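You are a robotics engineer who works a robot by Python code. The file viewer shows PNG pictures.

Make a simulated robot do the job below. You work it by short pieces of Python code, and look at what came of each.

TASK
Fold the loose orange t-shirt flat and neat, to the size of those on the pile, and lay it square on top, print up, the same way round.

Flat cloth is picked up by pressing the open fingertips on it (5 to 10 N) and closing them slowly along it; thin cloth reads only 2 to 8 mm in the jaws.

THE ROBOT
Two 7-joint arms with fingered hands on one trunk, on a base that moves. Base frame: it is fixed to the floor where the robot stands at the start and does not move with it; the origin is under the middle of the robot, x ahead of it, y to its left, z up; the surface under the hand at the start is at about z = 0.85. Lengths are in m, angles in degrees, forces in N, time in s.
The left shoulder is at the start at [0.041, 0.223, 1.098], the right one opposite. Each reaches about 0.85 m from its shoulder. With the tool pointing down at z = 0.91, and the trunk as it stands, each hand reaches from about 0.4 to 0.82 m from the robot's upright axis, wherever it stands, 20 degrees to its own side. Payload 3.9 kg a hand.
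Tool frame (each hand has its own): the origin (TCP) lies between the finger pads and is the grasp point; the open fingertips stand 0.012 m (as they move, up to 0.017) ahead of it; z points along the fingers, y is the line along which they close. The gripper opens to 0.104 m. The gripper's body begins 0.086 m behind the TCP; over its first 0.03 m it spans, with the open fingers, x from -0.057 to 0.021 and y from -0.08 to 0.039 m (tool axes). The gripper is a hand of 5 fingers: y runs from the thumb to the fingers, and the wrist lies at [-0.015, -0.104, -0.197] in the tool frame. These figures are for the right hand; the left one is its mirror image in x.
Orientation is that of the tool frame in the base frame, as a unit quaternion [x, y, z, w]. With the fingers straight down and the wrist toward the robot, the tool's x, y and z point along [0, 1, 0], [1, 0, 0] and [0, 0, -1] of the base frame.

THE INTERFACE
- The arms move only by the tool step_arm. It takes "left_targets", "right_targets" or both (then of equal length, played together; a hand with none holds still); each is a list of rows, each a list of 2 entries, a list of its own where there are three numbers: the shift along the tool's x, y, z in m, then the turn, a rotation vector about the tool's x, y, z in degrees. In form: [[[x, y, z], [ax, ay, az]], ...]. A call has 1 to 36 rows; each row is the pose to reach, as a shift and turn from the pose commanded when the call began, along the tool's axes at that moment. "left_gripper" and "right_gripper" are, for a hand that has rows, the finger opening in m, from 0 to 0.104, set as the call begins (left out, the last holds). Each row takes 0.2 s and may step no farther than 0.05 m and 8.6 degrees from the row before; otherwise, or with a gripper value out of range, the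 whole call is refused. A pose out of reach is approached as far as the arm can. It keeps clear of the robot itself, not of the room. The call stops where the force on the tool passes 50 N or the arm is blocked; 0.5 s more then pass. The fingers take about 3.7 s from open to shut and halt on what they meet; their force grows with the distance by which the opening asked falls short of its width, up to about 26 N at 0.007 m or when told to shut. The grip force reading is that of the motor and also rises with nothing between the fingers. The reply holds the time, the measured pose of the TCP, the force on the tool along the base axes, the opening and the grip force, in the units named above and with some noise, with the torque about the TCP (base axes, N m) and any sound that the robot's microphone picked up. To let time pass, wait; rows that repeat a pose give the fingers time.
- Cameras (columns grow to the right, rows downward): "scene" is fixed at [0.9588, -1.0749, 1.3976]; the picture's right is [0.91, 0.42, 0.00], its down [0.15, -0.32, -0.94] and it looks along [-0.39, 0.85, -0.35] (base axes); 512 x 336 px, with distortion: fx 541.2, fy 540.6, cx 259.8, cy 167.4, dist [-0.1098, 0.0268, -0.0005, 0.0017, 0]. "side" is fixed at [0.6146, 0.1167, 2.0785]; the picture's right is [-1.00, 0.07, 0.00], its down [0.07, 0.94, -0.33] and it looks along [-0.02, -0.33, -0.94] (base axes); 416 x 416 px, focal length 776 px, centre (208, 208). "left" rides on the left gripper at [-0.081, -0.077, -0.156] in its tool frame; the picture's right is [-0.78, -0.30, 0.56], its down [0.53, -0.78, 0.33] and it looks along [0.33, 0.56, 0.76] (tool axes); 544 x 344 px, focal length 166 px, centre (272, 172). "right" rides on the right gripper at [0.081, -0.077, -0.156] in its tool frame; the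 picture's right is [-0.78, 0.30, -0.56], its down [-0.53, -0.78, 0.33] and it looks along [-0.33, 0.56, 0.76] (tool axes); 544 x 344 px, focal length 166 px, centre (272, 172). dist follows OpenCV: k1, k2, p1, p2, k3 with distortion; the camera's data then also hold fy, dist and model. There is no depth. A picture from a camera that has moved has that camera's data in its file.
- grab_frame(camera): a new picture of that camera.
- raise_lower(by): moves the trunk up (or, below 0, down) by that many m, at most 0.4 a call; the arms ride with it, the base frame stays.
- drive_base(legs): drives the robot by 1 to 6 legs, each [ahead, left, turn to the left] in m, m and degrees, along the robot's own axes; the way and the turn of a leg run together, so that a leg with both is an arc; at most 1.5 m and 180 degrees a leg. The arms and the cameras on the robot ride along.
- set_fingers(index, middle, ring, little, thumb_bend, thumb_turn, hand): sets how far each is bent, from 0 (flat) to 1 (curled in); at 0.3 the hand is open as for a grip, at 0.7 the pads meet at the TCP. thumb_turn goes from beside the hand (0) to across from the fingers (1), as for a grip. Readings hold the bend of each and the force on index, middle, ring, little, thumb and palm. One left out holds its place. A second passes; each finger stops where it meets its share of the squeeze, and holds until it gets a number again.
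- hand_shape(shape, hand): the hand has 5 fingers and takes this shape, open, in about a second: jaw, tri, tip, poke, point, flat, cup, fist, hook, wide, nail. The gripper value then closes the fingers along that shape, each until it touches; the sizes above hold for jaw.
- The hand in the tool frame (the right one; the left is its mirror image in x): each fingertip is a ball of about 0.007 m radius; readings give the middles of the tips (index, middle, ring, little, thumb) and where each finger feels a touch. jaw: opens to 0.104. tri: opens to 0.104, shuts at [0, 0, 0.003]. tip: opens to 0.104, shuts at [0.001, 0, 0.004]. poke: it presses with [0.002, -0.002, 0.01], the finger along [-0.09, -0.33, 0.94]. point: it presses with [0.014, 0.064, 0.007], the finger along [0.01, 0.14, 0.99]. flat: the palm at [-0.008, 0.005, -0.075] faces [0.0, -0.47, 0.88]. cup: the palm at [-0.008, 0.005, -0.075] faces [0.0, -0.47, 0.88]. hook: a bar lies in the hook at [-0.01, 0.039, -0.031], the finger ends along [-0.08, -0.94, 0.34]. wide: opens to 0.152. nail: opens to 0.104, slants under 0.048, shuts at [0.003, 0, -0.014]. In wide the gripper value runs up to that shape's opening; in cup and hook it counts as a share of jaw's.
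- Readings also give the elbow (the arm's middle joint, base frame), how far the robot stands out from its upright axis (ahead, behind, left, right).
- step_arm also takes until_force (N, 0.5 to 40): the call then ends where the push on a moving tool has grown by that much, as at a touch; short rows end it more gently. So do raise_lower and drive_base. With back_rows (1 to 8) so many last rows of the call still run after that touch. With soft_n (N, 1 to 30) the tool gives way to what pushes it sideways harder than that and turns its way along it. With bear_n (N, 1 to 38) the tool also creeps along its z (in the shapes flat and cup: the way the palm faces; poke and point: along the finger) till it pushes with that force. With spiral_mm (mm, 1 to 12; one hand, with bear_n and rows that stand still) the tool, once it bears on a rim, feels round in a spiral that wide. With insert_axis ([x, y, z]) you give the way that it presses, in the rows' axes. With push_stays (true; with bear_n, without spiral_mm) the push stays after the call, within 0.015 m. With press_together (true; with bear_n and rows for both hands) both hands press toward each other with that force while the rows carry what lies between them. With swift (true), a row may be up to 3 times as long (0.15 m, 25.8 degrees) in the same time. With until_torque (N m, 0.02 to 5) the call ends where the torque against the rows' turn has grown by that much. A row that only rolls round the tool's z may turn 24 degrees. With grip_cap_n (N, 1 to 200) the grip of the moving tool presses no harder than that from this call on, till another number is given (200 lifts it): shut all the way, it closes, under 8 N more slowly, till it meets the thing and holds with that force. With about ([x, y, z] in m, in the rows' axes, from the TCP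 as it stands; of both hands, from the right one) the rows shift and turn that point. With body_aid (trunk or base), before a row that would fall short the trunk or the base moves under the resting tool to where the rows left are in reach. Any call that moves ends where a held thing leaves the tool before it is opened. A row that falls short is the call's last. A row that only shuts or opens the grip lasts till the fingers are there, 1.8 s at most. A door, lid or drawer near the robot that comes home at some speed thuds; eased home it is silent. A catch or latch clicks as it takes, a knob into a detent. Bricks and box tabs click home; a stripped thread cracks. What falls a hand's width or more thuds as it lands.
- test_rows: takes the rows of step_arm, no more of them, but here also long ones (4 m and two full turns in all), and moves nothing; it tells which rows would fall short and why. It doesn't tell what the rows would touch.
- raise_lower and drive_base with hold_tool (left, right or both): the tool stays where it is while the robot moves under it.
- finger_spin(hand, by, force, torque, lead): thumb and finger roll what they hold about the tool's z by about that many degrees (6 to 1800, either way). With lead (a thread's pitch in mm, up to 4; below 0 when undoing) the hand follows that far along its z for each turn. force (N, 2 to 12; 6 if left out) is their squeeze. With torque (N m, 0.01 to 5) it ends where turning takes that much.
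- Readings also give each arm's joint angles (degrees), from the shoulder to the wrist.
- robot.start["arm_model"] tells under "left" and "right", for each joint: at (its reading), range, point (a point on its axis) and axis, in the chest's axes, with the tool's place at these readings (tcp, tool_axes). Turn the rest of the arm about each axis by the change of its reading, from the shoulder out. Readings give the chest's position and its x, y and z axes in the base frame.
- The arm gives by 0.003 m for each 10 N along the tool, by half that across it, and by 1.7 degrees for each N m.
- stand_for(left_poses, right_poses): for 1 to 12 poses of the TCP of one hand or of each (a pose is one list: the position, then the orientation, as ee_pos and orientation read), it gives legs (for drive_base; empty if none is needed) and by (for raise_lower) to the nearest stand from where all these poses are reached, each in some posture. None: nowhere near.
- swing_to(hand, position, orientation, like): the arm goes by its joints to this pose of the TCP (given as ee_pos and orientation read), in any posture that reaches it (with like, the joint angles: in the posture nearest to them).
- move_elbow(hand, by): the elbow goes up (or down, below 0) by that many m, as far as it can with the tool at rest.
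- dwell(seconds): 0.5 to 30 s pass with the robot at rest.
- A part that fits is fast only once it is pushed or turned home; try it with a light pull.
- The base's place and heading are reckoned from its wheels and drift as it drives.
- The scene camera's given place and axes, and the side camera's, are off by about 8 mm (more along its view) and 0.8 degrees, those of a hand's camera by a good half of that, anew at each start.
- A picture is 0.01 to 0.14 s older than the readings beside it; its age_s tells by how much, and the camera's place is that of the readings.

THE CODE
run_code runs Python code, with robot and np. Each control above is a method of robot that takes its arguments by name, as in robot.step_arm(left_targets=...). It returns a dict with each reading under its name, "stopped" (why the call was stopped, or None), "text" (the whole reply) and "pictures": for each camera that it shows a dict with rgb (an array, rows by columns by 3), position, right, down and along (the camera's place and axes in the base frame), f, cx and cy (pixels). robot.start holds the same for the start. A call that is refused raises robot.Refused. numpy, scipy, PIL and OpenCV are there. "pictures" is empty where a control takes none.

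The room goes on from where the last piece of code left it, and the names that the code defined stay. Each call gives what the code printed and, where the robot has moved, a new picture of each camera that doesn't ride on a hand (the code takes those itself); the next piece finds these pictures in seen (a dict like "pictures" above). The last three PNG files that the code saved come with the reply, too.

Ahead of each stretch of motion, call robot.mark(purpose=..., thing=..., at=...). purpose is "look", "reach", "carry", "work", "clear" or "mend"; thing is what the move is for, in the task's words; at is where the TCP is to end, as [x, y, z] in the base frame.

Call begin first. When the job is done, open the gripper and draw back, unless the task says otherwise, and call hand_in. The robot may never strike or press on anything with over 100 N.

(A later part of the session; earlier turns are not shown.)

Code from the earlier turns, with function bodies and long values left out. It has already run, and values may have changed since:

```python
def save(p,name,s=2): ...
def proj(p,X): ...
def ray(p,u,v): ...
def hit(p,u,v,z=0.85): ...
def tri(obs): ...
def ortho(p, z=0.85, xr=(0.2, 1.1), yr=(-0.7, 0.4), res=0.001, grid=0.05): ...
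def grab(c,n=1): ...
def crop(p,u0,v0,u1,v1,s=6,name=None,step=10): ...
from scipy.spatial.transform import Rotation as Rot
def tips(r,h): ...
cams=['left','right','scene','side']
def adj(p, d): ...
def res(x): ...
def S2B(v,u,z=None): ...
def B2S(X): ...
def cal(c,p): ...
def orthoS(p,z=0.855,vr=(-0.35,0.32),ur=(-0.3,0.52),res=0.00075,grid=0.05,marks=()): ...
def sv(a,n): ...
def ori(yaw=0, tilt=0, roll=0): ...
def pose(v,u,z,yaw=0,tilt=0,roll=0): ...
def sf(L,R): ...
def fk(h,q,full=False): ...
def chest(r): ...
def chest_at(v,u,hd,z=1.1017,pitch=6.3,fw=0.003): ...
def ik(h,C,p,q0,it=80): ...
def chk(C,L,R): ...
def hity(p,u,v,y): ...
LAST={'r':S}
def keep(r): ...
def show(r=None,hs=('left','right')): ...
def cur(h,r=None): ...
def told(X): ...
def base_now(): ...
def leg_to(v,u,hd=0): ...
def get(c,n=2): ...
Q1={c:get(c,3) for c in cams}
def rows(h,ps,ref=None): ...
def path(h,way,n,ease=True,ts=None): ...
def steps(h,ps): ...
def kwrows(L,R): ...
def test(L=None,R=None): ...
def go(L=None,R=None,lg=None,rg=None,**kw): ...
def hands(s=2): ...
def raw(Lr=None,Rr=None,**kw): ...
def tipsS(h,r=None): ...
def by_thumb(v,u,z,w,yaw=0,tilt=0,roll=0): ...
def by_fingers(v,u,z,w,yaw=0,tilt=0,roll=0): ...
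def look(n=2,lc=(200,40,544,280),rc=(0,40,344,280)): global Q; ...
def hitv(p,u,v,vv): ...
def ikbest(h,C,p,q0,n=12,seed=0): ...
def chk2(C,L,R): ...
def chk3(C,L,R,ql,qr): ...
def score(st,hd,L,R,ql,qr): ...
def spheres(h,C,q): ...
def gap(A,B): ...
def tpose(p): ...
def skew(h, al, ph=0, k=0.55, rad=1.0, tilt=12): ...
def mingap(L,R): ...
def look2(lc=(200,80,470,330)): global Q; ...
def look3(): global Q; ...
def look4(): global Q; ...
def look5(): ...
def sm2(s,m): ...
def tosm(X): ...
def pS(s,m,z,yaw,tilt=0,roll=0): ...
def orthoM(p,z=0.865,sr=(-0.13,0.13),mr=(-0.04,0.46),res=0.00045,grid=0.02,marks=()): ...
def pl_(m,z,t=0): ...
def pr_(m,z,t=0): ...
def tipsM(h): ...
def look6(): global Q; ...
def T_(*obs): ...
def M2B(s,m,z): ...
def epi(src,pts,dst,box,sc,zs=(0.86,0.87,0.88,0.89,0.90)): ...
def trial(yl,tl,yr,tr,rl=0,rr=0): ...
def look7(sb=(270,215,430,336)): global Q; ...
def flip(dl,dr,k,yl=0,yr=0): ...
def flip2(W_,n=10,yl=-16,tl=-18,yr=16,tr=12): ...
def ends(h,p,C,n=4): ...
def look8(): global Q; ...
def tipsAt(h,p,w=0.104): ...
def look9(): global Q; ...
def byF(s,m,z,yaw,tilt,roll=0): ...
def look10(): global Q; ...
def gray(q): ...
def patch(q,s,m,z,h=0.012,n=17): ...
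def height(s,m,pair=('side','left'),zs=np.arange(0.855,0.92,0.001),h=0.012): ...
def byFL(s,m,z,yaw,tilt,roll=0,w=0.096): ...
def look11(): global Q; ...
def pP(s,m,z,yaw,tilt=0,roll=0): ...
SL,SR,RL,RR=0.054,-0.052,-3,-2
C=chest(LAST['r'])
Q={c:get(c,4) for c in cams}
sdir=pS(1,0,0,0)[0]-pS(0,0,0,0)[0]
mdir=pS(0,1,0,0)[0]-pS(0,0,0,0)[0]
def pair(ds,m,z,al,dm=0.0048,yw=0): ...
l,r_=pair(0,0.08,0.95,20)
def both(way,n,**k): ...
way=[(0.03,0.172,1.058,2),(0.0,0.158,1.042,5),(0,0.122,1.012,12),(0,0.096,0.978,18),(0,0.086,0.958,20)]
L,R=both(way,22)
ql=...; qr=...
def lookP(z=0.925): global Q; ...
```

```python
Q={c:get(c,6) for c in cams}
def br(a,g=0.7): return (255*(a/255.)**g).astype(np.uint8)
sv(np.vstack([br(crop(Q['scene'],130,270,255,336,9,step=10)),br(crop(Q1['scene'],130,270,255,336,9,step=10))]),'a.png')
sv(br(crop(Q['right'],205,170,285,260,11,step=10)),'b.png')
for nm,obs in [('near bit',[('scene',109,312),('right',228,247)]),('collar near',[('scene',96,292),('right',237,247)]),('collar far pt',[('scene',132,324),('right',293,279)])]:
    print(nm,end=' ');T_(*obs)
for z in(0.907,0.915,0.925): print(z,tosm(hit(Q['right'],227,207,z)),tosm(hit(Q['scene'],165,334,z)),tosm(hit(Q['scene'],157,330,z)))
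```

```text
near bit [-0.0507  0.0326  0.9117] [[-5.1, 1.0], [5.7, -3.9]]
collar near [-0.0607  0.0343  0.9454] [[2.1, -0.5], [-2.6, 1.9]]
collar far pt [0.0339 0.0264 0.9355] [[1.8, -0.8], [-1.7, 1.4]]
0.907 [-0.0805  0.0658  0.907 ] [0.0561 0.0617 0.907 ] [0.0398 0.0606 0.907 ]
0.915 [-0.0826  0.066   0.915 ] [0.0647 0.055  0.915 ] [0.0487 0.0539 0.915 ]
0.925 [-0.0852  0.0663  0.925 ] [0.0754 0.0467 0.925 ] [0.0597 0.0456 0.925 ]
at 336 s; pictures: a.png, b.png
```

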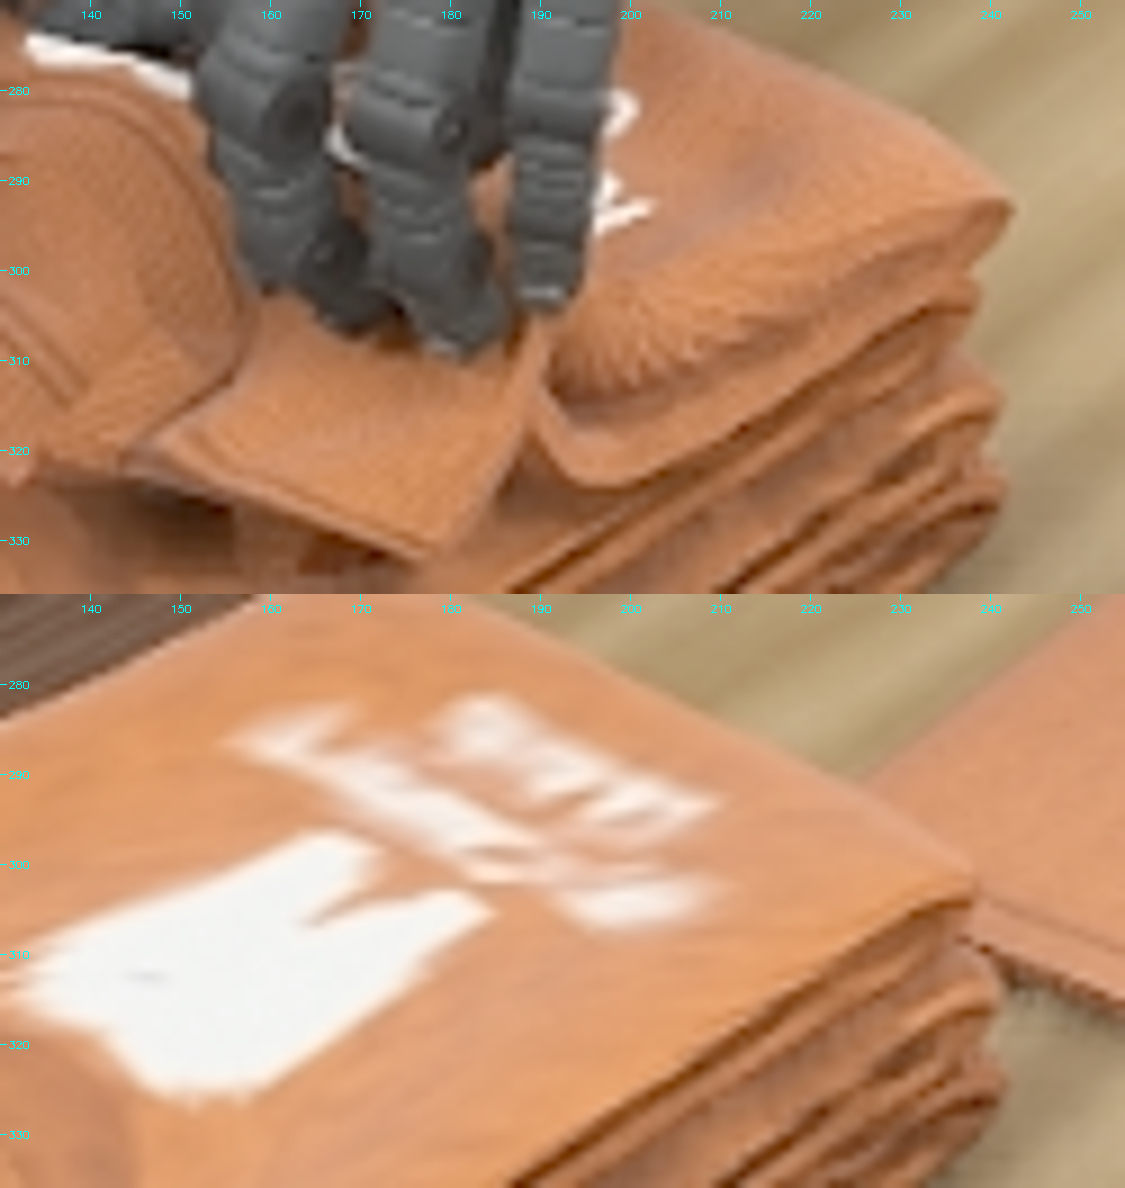

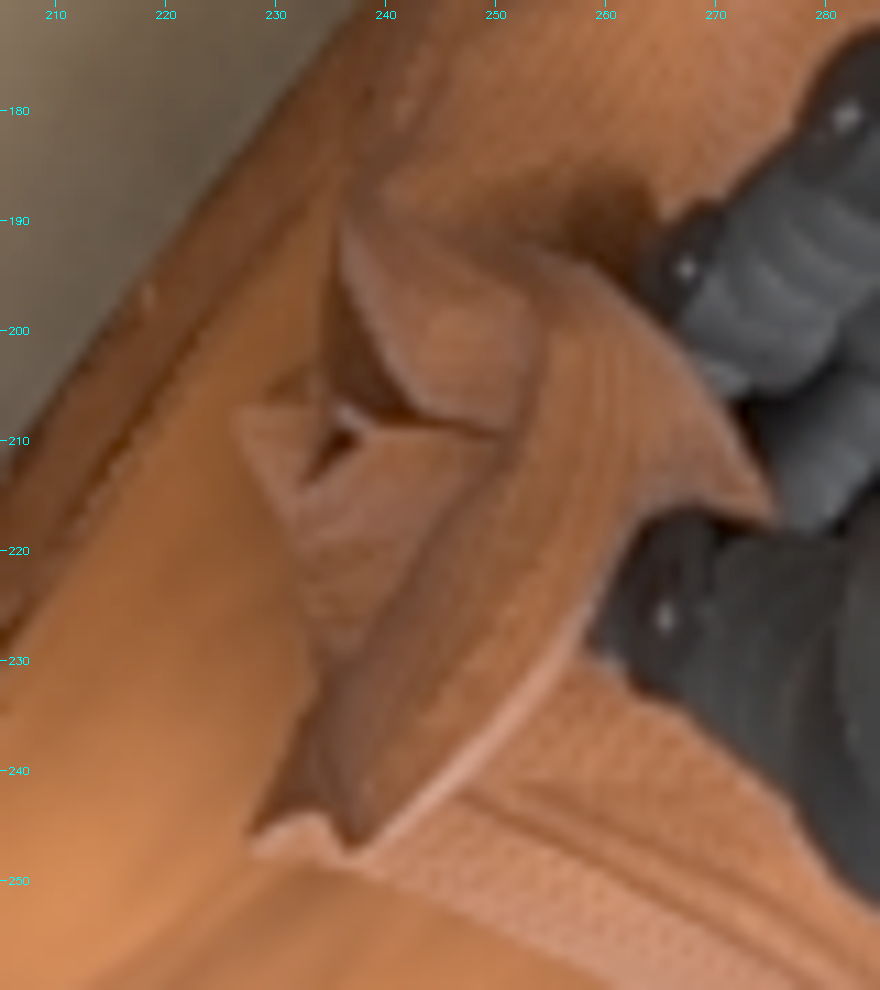

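```python
robot.mark(purpose='mend',thing='hem of the orange t-shirt',at=list(map(float,pP(0,0.095,0.988,0)[0])))
L,R=both([(0,0.096,0.988,28)],6)
print(steps('left',L),steps('right',R),mingap(L,R));print(robot.test_rows(**kwrows(L,R))['text'][:40])
r=go(L,R)
Q={c:get(c,4) for c in cams}
sv(br(crop(Q['scene'],75,235,255,336,6,step=10)),'a.png')
sv(br(crop(Q['right'],180,140,340,310,6,step=10)),'b.png')
sv(orthoM(Q['side'],z=0.92,mr=(-0.06,0.26),sr=(-0.13,0.13),res=0.0005),'c.png')
```

```text
(np.float64(0.007), np.float64(1.6)) (np.float64(0.006), np.float64(1.7)) [0.025, 0.025, 0.025, 0.025, 0.025, 0.025]
every row is in reach
left fingertips at
t 338.4 stopped None
left vuz [-0.1133 -0.1361  0.99  ] y [-0.08 -0.88  0.46] z [-0.09 -0.46 -0.88] F [-0.1, -0.1, -0.7] open 0.0 grip 25.7 ff [0.0, 0.0, 0.1, 0.0, 0.0, 0.0] q [82.5, 25.2, -67.3, 90.5, 106.8, -47.8, -28.6]
right vuz [-0.2183 -0.1196  0.9855] y [ 0.08  0.88 -0.47] z [-0.01 -0.47 -0.88] F [0.2, 1.7, 0.1] open 0.0 grip 26.0 ff [0.0, 0.0, 0.0, 0.1, 0.0, 0.0] q [128.5, 30.0, -108.2, 109.3, 118.5, -72.0, -26.7]
left joints allow a turn about the tool's z of: [140.0, -90.0]
right joints allow a turn about the tool's z of: [160.0, -80.0]
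at 339 s; pictures: scene, side, a.png, b.png, c.png
```

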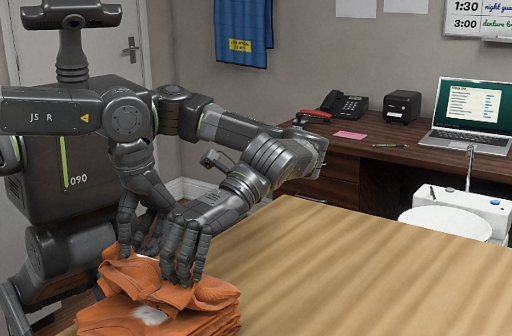

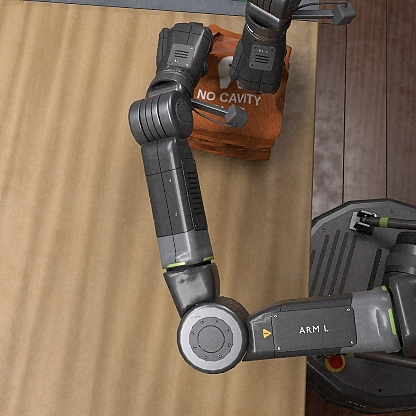

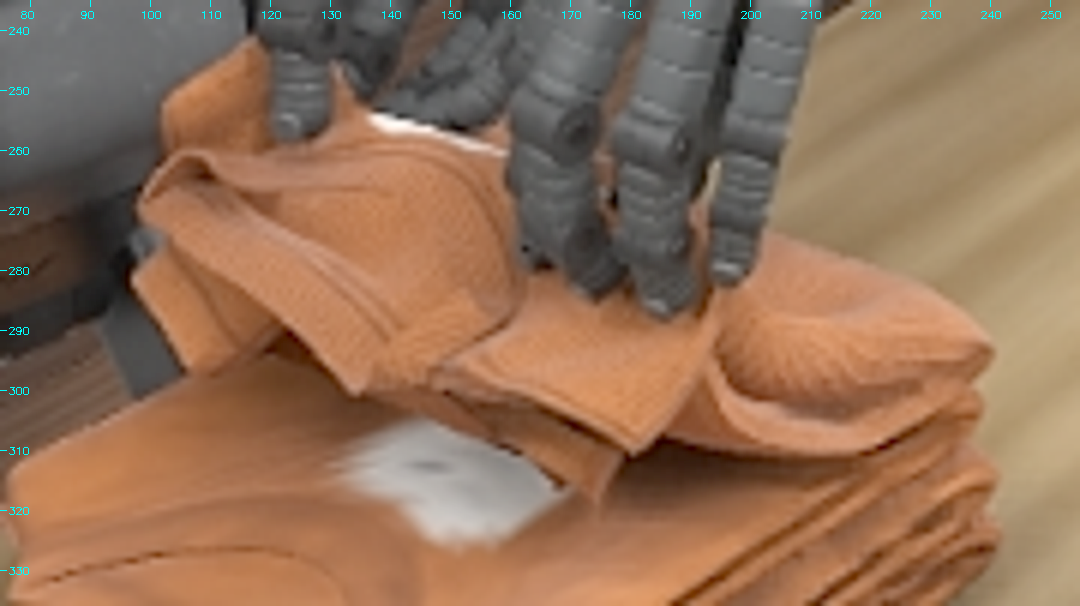

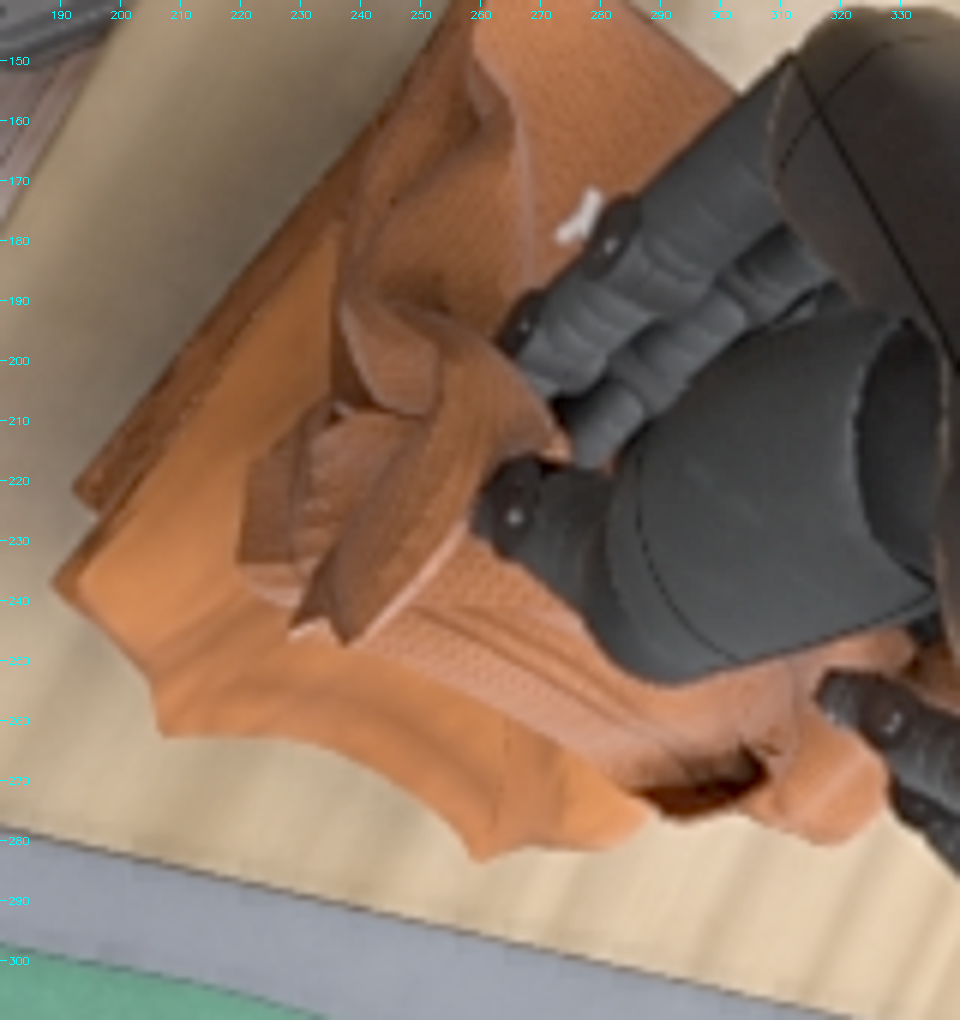

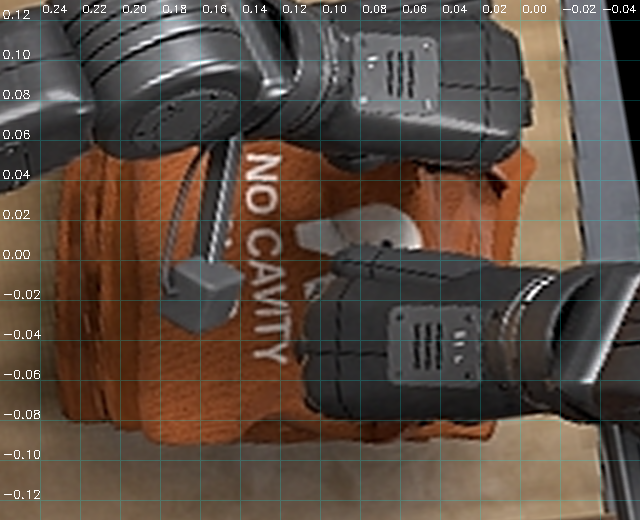

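```python
for nm,obs in [('near hem corner',[('scene',97,282),('right',219.5,234)]),('near hem low',[('scene',106.5,297),('right',228,241)]),('near hem low2',[('scene',106.5,297),('right',221,218)]),('collar near',[('scene',98,269),('right',237,247)]),('collar far pt',[('scene',134.5,300.5),('right',293,276)]),('far shoulder',[('scene',181,310),('right',320,280)])]:
    print(nm,end=' ');T_(*obs)
for z in(0.92,0.93,0.94,0.95): print(z,tosm(hit(Q['scene'],174.5,319,z)),tosm(hit(Q['scene'],106.5,297,z)),tosm(hit(Q['scene'],135,300,z)))
for h in('left','right'): print(h,np.round(tipsM(h),3).tolist(),LAST['r'][h+'_elbow'])
sv(br(crop(Q['scene'],90,255,200,330,10,step=10)),'a.png')
```

```text
near hem corner [-0.0729  0.0415  0.9539] [[-0.4, 0.0], [0.5, -0.3]]
near hem low [-0.0511  0.0363  0.9381] [[-3.0, 0.3], [3.3, -1.9]]
near hem low2 [-0.0722  0.0517  0.9216] [[-1.6, 0.2], [1.7, -0.9]]
collar near [-0.0598  0.0432  0.9813] [[2.2, -0.2], [-2.8, 1.8]]
collar far pt [0.0349 0.0356 0.9702] [[2.3, -0.8], [-2.2, 1.4]]
far shoulder [0.095  0.0528 0.9657] [[-5.5, 2.7], [5.0, -2.5]]
0.92 [0.0541 0.0835 0.92  ] [-0.0729  0.0549  0.92  ] [-0.031   0.0784  0.92  ]
0.93 [0.0651 0.0745 0.93  ] [-0.0592  0.0465  0.93  ] [-0.0181  0.0694  0.93  ]
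0.94 [0.0761 0.0655 0.94  ] [-0.0455  0.0381  0.94  ] [-0.0053  0.0605  0.94  ]
0.95 [0.0872 0.0565 0.95  ] [-0.0318  0.0297  0.95  ] [0.0075 0.0516 0.95  ]
left [[0.046, 0.083, 0.99], [0.063, 0.084, 0.99], [0.082, 0.091, 0.989], [0.098, 0.098, 1.0], [0.054, 0.101, 0.983]] [0.571, -0.058, 1.035]
right [[-0.058, 0.099, 0.982], [-0.039, 0.098, 0.981], [-0.025, 0.1, 0.986], [-0.009, 0.108, 0.997], [-0.049, 0.085, 0.991]] [0.257, -0.703, 1.251]
at 339 s; pictures: a.png
```

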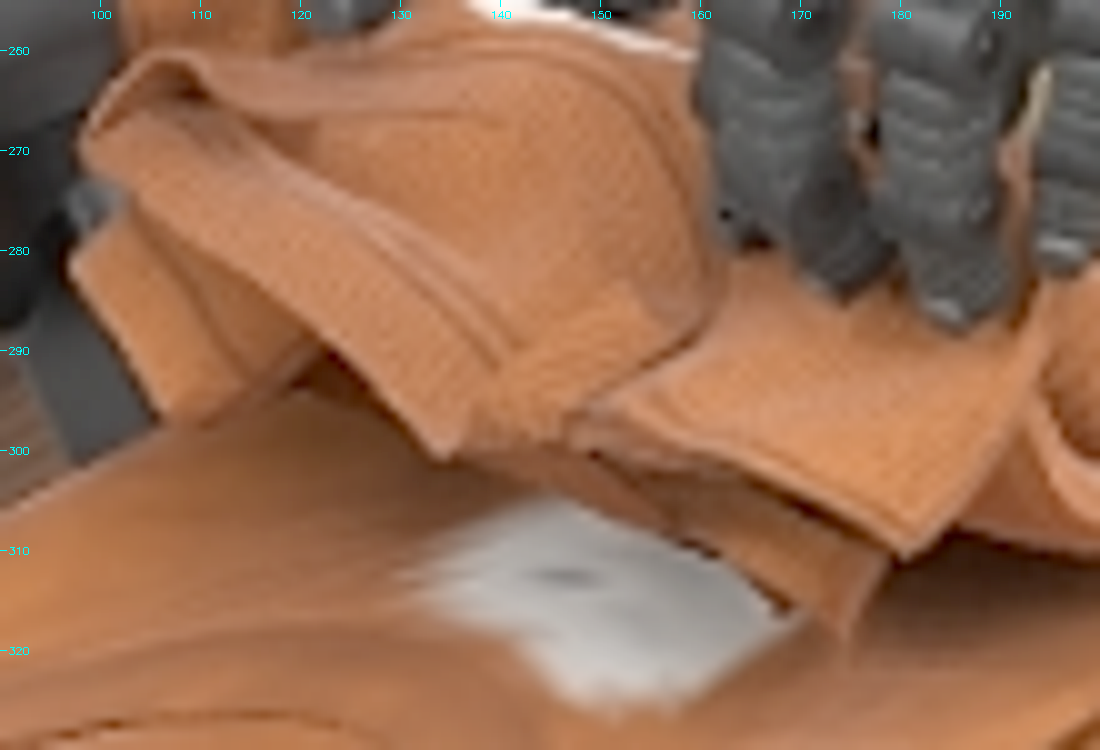

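```python
robot.mark(purpose='carry',thing='folded orange t-shirt',at=list(map(float,pP(0,0.082,0.928,0)[0])))
L,R=both([(0,0.089,0.979,30),(0,0.087,0.966,31)],5)
print(steps('left',L),steps('right',R),mingap(L,R));print(robot.test_rows(**kwrows(L,R))['text'][:40])
r=go(L,R)
def lookH():
    global Q
    Q={c:get(c,4) for c in cams}
    sv(br(crop(Q['scene'],70,245,250,336,6,step=10)),'a.png')
    sv(br(crop(Q['right'],180,140,340,310,5,step=10)),'b.png')
    sv(orthoM(Q['side'],z=0.92,mr=(-0.06,0.26),sr=(-0.13,0.13),res=0.0005),'c.png')
    for h in('left','right'): print(h,np.round(tipsM(h),3).tolist(),LAST['r'][h+'_elbow'])
lookH()
```

```text
(np.float64(0.006), np.float64(1.1)) (np.float64(0.006), np.float64(0.8)) [0.025, 0.025, 0.025, 0.025, 0.025]
every row is in reach
left fingertips at
t 340.6 stopped None
left vuz [-0.1144 -0.1472  0.9682] y [-0.08 -0.86  0.51] z [-0.09 -0.5  -0.86] F [-0.3, -0.2, -0.3] open 0.0 grip 26.0 ff [0.1, 0.0, 0.0, 0.1, 0.0, 0.1] q [78.3, 24.3, -66.5, 90.2, 106.4, -44.4, -32.2]
right vuz [-0.2196 -0.1291  0.9637] y [ 0.08  0.85 -0.52] z [-0.01 -0.52 -0.86] F [0.2, 1.6, 0.4] open 0.0 grip 26.3 ff [0.0, 0.0, 0.0, 0.1, 0.0, 0.1] q [128.5, 29.1, -111.5, 110.7, 116.0, -70.7, -25.9]
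left joints allow a turn about the tool's z of: [140.0, -20.0]
right joints allow a turn about the tool's z of: [170.0, -80.0]
left [[0.046, 0.072, 0.968], [0.063, 0.073, 0.968], [0.082, 0.08, 0.967], [0.097, 0.087, 0.978], [0.054, 0.09, 0.961]] [0.566, -0.061, 1.011]
right [[-0.058, 0.089, 0.96], [-0.039, 0.089, 0.96], [-0.025, 0.091, 0.964], [-0.01, 0.1, 0.975], [-0.049, 0.076, 0.97]] [0.262, -0.701, 1.249]
at 345 s; pictures: scene, side, a.png, b.png, c.png
```

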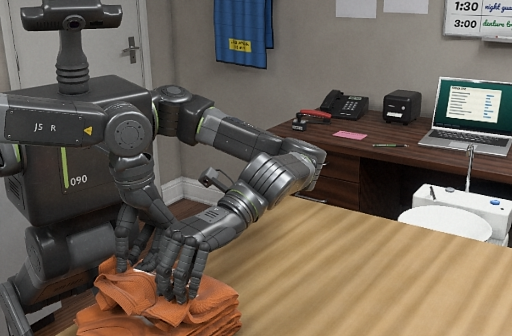

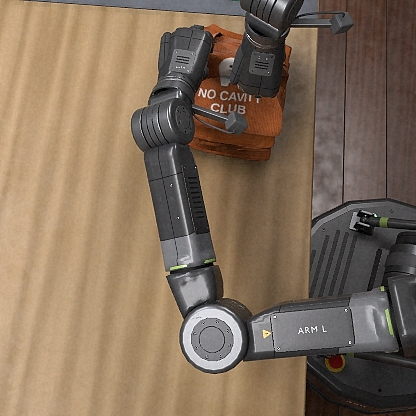

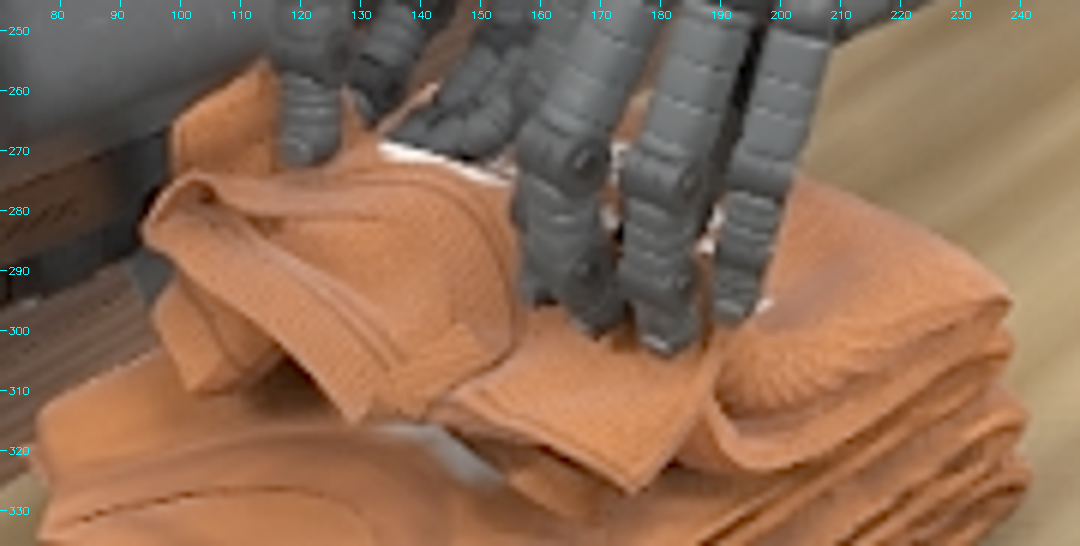

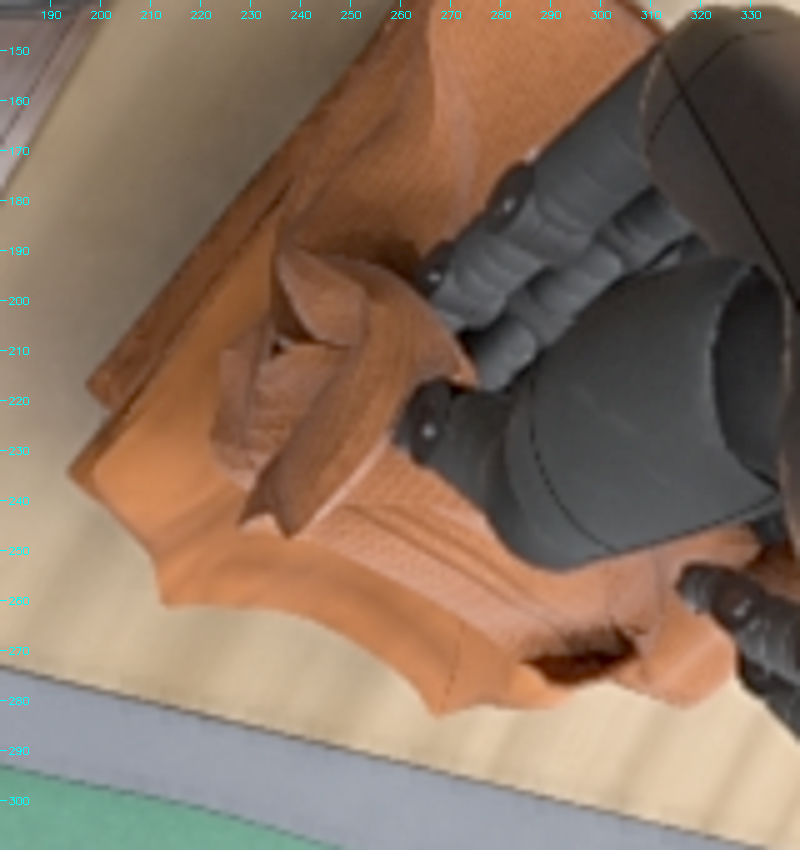

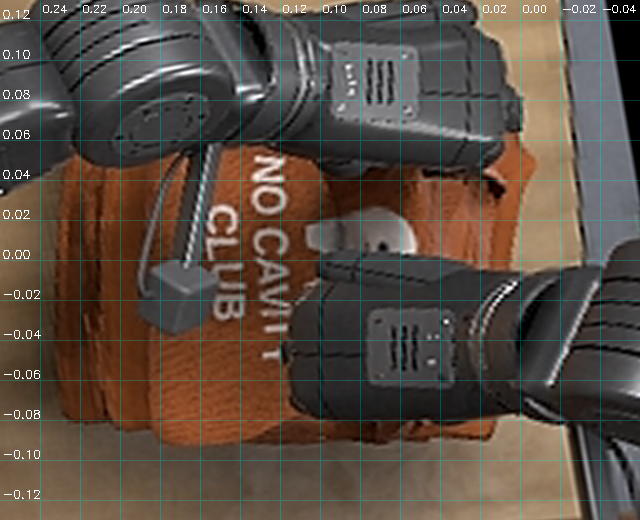

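```python
for h in('left','right'): print(h,tosm(cur(h)[0]))
L,R=both([(0,0.091,0.959,31),(0,0.100,0.948,30),(0,0.105,0.937,24)],8)
print(steps('left',L),steps('right',R),mingap(L,R));t=robot.test_rows(**kwrows(L,R))['text'];print(t[:40])
if t.startswith('every row'):
    r=go(L,R)
    lookH()
```

```text
left [0.0541 0.082  0.9682]
right [-0.0522  0.091   0.9637]
(np.float64(0.005), np.float64(2.4)) (np.float64(0.005), np.float64(2.4)) [0.025, 0.025, 0.025, 0.025, 0.025, 0.025, 0.025, 0.025]
every row is in reach
left fingertips at
t 349.8 stopped None
left vuz [-0.1137 -0.1298  0.9421] y [-0.08 -0.91  0.41] z [-0.09 -0.41 -0.91] F [-1.6, -1.5, 5.6] open 0.0 grip 26.4 ff [0.0, 0.0, 0.0, 0.0, 0.0, 0.0] q [79.9, 25.8, -70.3, 90.4, 105.0, -46.9, -30.7]
right vuz [-0.2174 -0.1108  0.9374] y [ 0.08  0.91 -0.41] z [ 0.   -0.41 -0.91] F [0.0, 0.2, 6.5] open 0.0 grip 25.8 ff [0.0, 0.0, 0.1, 0.2, 0.1, 0.0] q [123.8, 31.0, -110.9, 112.2, 113.4, -63.8, -25.5]
left joints allow a turn about the tool's z of: [140.0, -90.0]
right joints allow a turn about the tool's z of: [180.0, -80.0]
left [[0.045, 0.089, 0.941], [0.062, 0.09, 0.941], [0.081, 0.097, 0.941], [0.097, 0.103, 0.952], [0.052, 0.106, 0.935]] [0.568, -0.053, 1.02]
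right [[-0.058, 0.108, 0.933], [-0.039, 0.108, 0.933], [-0.025, 0.109, 0.938], [-0.009, 0.116, 0.95], [-0.049, 0.093, 0.942]] [0.265, -0.712, 1.227]
at 354 s; pictures: scene, side, a.png, b.png, c.png
```

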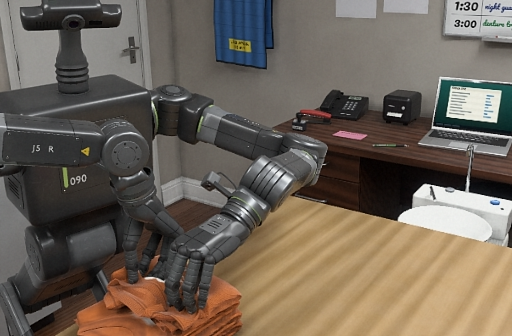

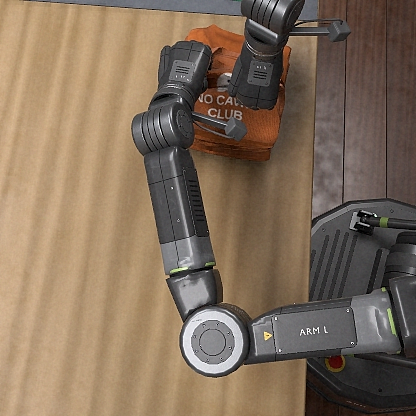

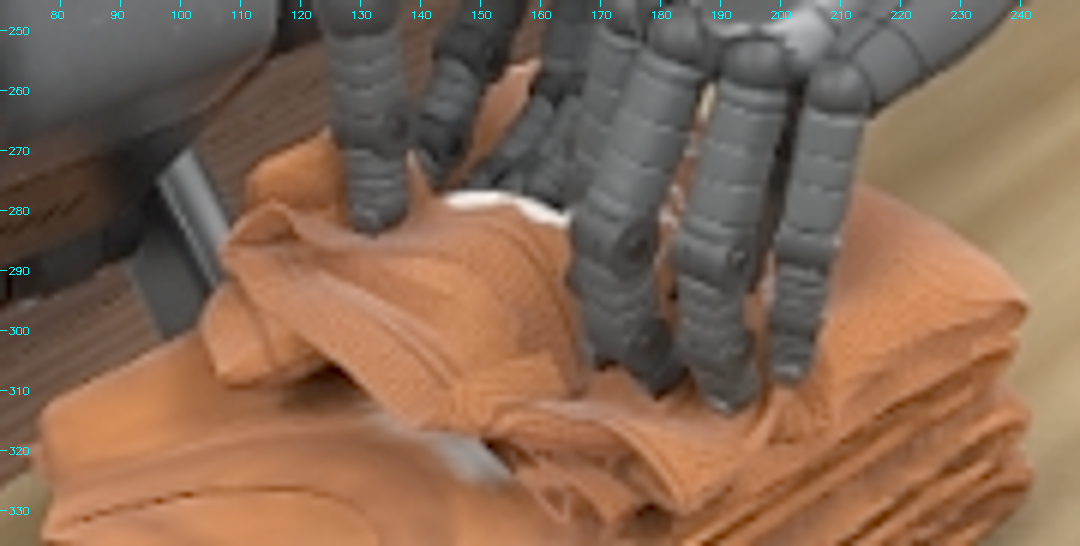

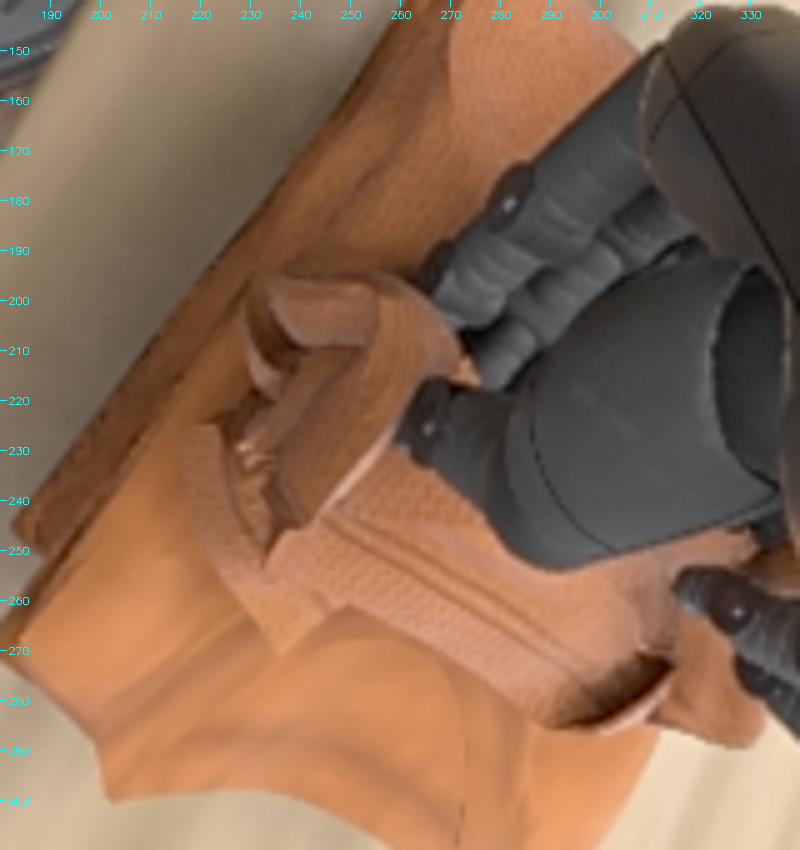

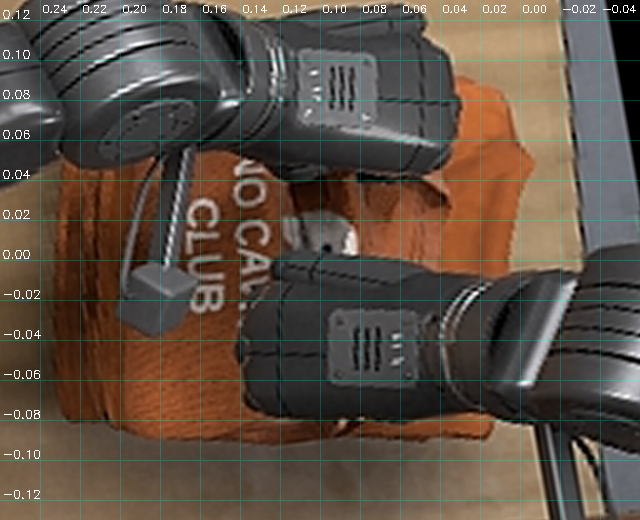

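```python
for h in('left','right'): print(h,tosm(cur(h)[0]))
L,R=both([(0,0.100,0.939,13),(0,0.088,0.935,0)],10)
print(steps('left',L),steps('right',R),mingap(L,R));t=robot.test_rows(**kwrows(L,R))['text'];print(t[:40])
if t.startswith('every row'):
    r=go(L,R)
    lookH()
```

```text
left [0.0532 0.0995 0.9421]
right [-0.0517  0.1094  0.9374]
(np.float64(0.002), np.float64(4.6)) (np.float64(0.002), np.float64(4.5)) [0.025, 0.025, 0.025, 0.026, 0.026, 0.026, 0.026, 0.026, 0.025, 0.025]
every row is in reach
left fingertips at
t 359.6 stopped None
left vuz [-0.1134 -0.1446  0.9379] y [-0.08 -1.    0.  ] z [-0.05 -0.   -1.  ] F [-0.2, 0.7, 10.2] open 0.0 grip 25.8 ff [0.0, 0.0, 0.0, 0.0, 0.0, 0.1] q [93.8, 12.9, -79.6, 78.3, 99.5, -64.3, -18.0]
right vuz [-0.218  -0.126   0.9383] y [0.09 1.   0.01] z [ 0.04  0.   -1.  ] F [2.2, 1.8, 10.0] open 0.0 grip 26.2 ff [0.0, 0.0, 0.1, 0.0, 0.0, 0.0] q [113.3, 49.7, -103.9, 114.1, 123.2, -54.3, -44.7]
left joints allow a turn about the tool's z of: [60.0, -90.0]
right joints allow a turn about the tool's z of: [220.0, -80.0]
left [[0.047, 0.076, 0.933], [0.065, 0.078, 0.933], [0.083, 0.083, 0.936], [0.098, 0.084, 0.949], [0.053, 0.094, 0.935]] [0.569, -0.132, 1.088]
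right [[-0.057, 0.095, 0.934], [-0.037, 0.095, 0.934], [-0.022, 0.094, 0.939], [-0.009, 0.096, 0.952], [-0.048, 0.079, 0.936]] [0.193, -0.774, 1.16]
at 360 s; pictures: scene, side, a.png, b.png, c.png
```

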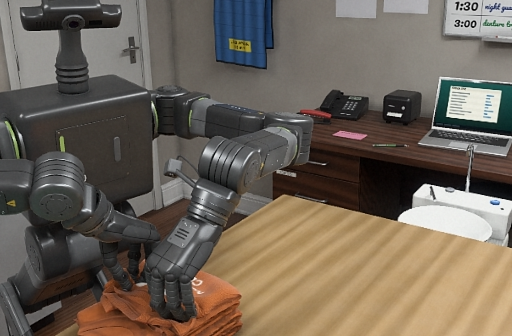

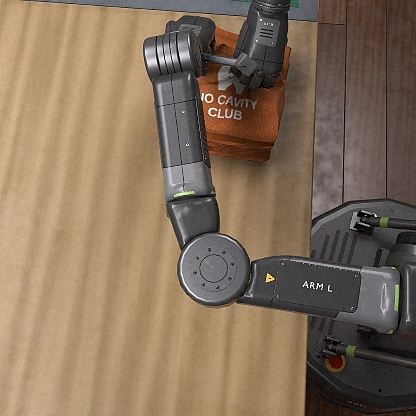

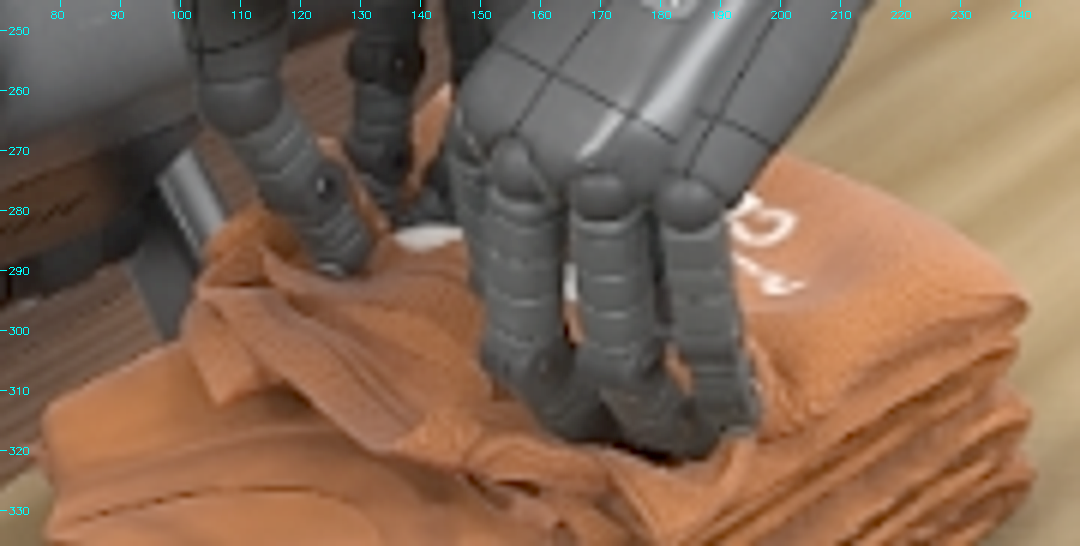

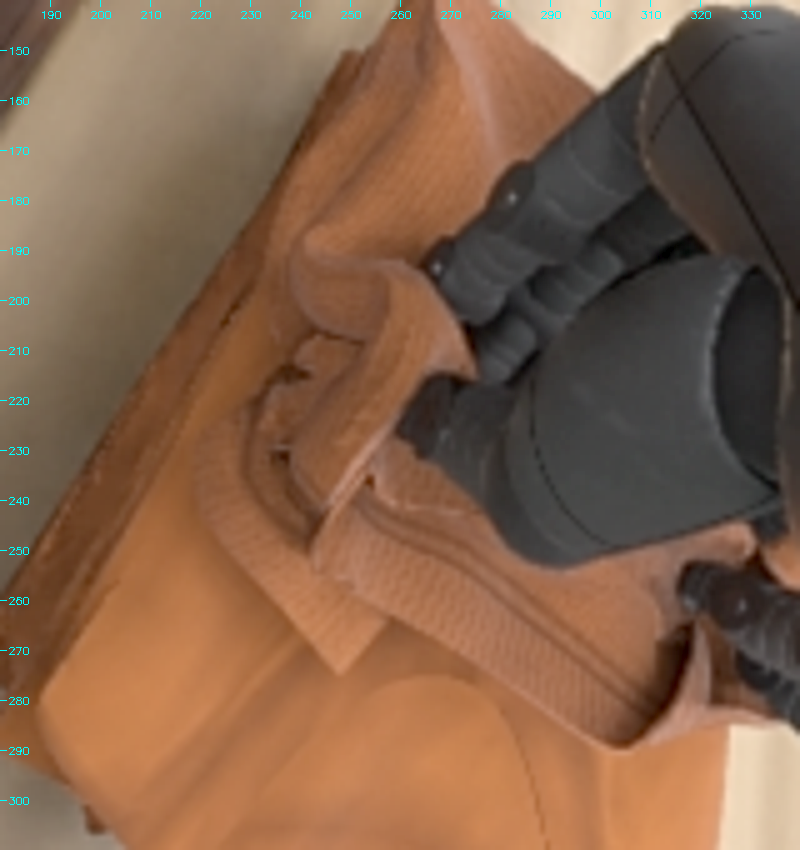

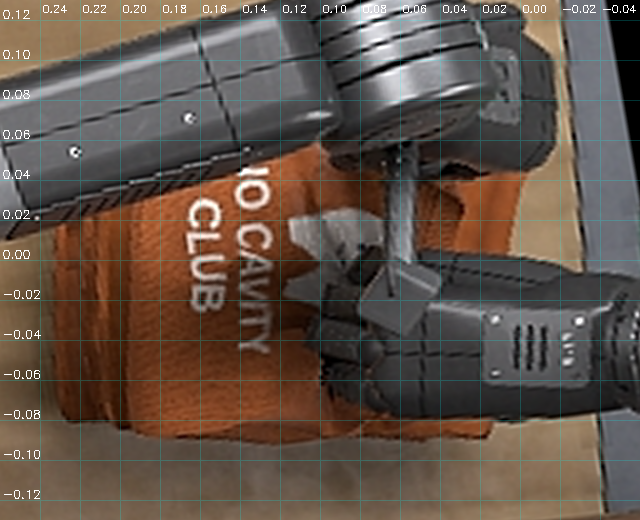

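```python
Q={c:get(c,5) for c in cams}
for nm,obs in [('near hem tip',[('scene',106.5,312),('right',247.5,274)]),('collar far pt',[('scene',135,320),('right',303,289)]),('pile near shoulder',[('scene',77,314),('right',188,281)])]:
    print(nm,end=' ');T_(*obs)
for s,m in[(0.0,0.16),(0.01,0.135),(-0.03,0.135),(0.03,0.135),(0.01,0.105)]:
    print(s,m,height(s,m,zs=np.arange(0.905,0.965,0.001)))
sv(br(crop(Q['scene'],90,262,250,336,8,step=10)),'a.png')
sv(np.hstack([br(crop(Q['left'],200,60,500,344,2,step=0)),br(crop(Q['right'],130,60,430,344,2,step=0))]),'b.png')
```

```text
near hem tip [-0.0402  0.0297  0.9192] [[-0.7, 0.4], [0.9, -1.0]]
collar far pt [0.0238 0.035  0.931 ] [[-0.5, 0.4], [0.5, -0.7]]
pile near shoulder [-0.0872  0.0081  0.907 ] [[0.3, -0.1], [-0.5, 0.4]]
0.0 0.16 (0.93, 0.81)
0.01 0.135 (0.932, 0.8)
-0.03 0.135 (0.932, 0.92)
0.03 0.135 (0.935, 0.68)
0.01 0.105 (0.925, 0.91)
at 360 s; pictures: a.png, b.png
```

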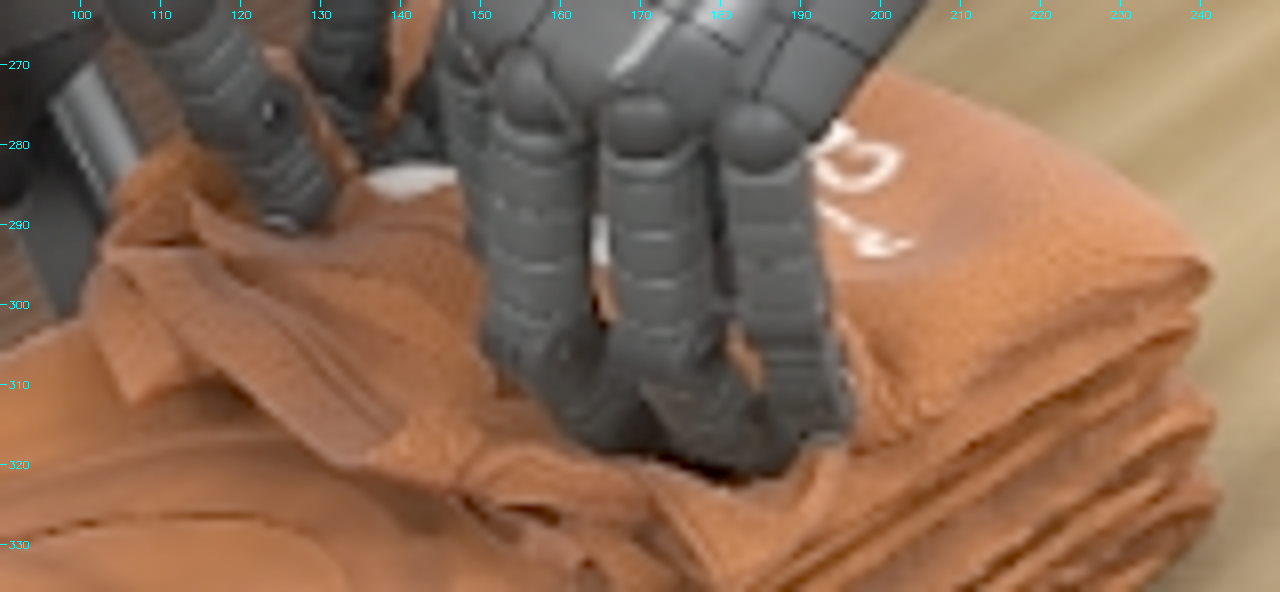

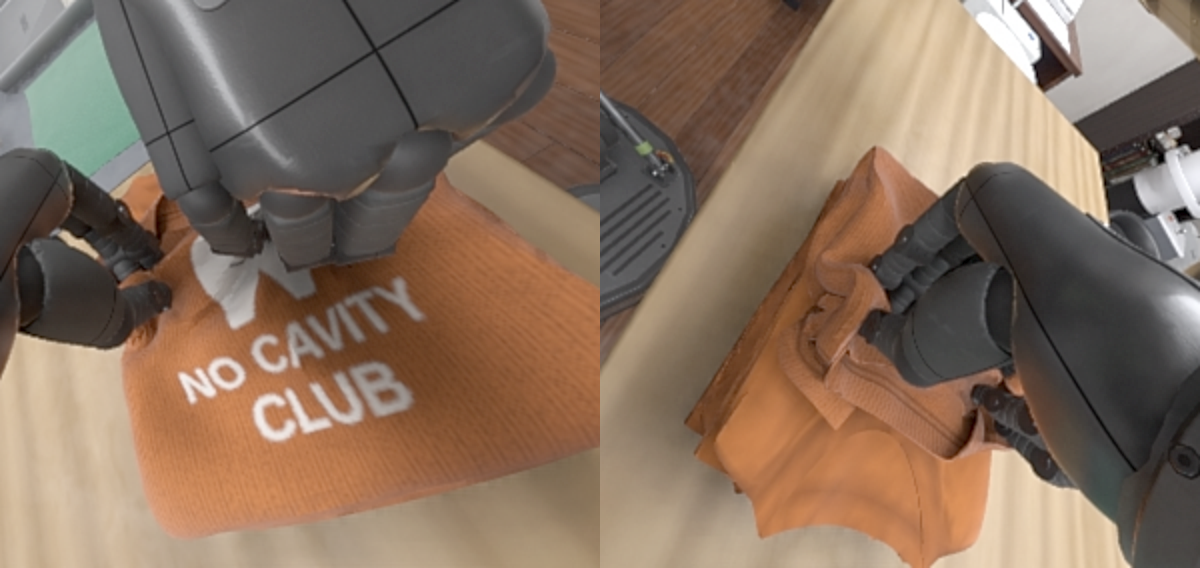

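```python
robot.mark(purpose='work',thing='collar end of the orange t-shirt',at=list(map(float,pP(0,0.056,0.932,0)[0])))
n=9
Lr=[[[0,0.029*(i+1)/n,0],[0,0,0]] for i in range(n)]+[[[0,0.029,0],[0,0,0]]]
Rr=[[[0,-0.039*(i+1)/n,0],[0,0,0]] for i in range(n)]+[[[0,-0.039,0],[0,0,0]]]
r=raw(Lr,Rr,left_gripper=0.048,right_gripper=0.048,bear_n=4)
lookH()
```

```text
t 362.7 stopped None
left vuz [-0.1167 -0.1749  0.9311] y [-0.08 -1.    0.  ] z [-0.06  0.   -1.  ] F [0.0, -1.0, 3.9] open 0.0268 grip 0.8 ff [0.1, 0.0, 0.0, 0.0, 0.0, 0.0] q [93.5, 7.7, -79.9, 73.2, 98.5, -64.0, -18.2]
right vuz [-0.2229 -0.1663  0.934 ] y [0.09 1.   0.01] z [ 0.03  0.01 -1.  ] F [0.6, 2.4, 2.3] open 0.0296 grip 1.3 ff [0.1, 0.1, 0.0, 0.1, 0.0, 0.0] q [111.6, 55.6, -102.8, 113.2, 124.6, -58.6, -50.5]
left [[0.048, 0.033, 0.927], [0.064, 0.032, 0.927], [0.082, 0.038, 0.929], [0.098, 0.036, 0.94], [0.053, 0.07, 0.93]] [0.562, -0.16, 1.086]
right [[-0.058, 0.078, 0.929], [-0.041, 0.079, 0.931], [-0.024, 0.075, 0.934], [-0.01, 0.076, 0.947], [-0.052, 0.036, 0.93]] [0.164, -0.786, 1.147]
at 364 s; pictures: scene, side, a.png, b.png, c.png
```

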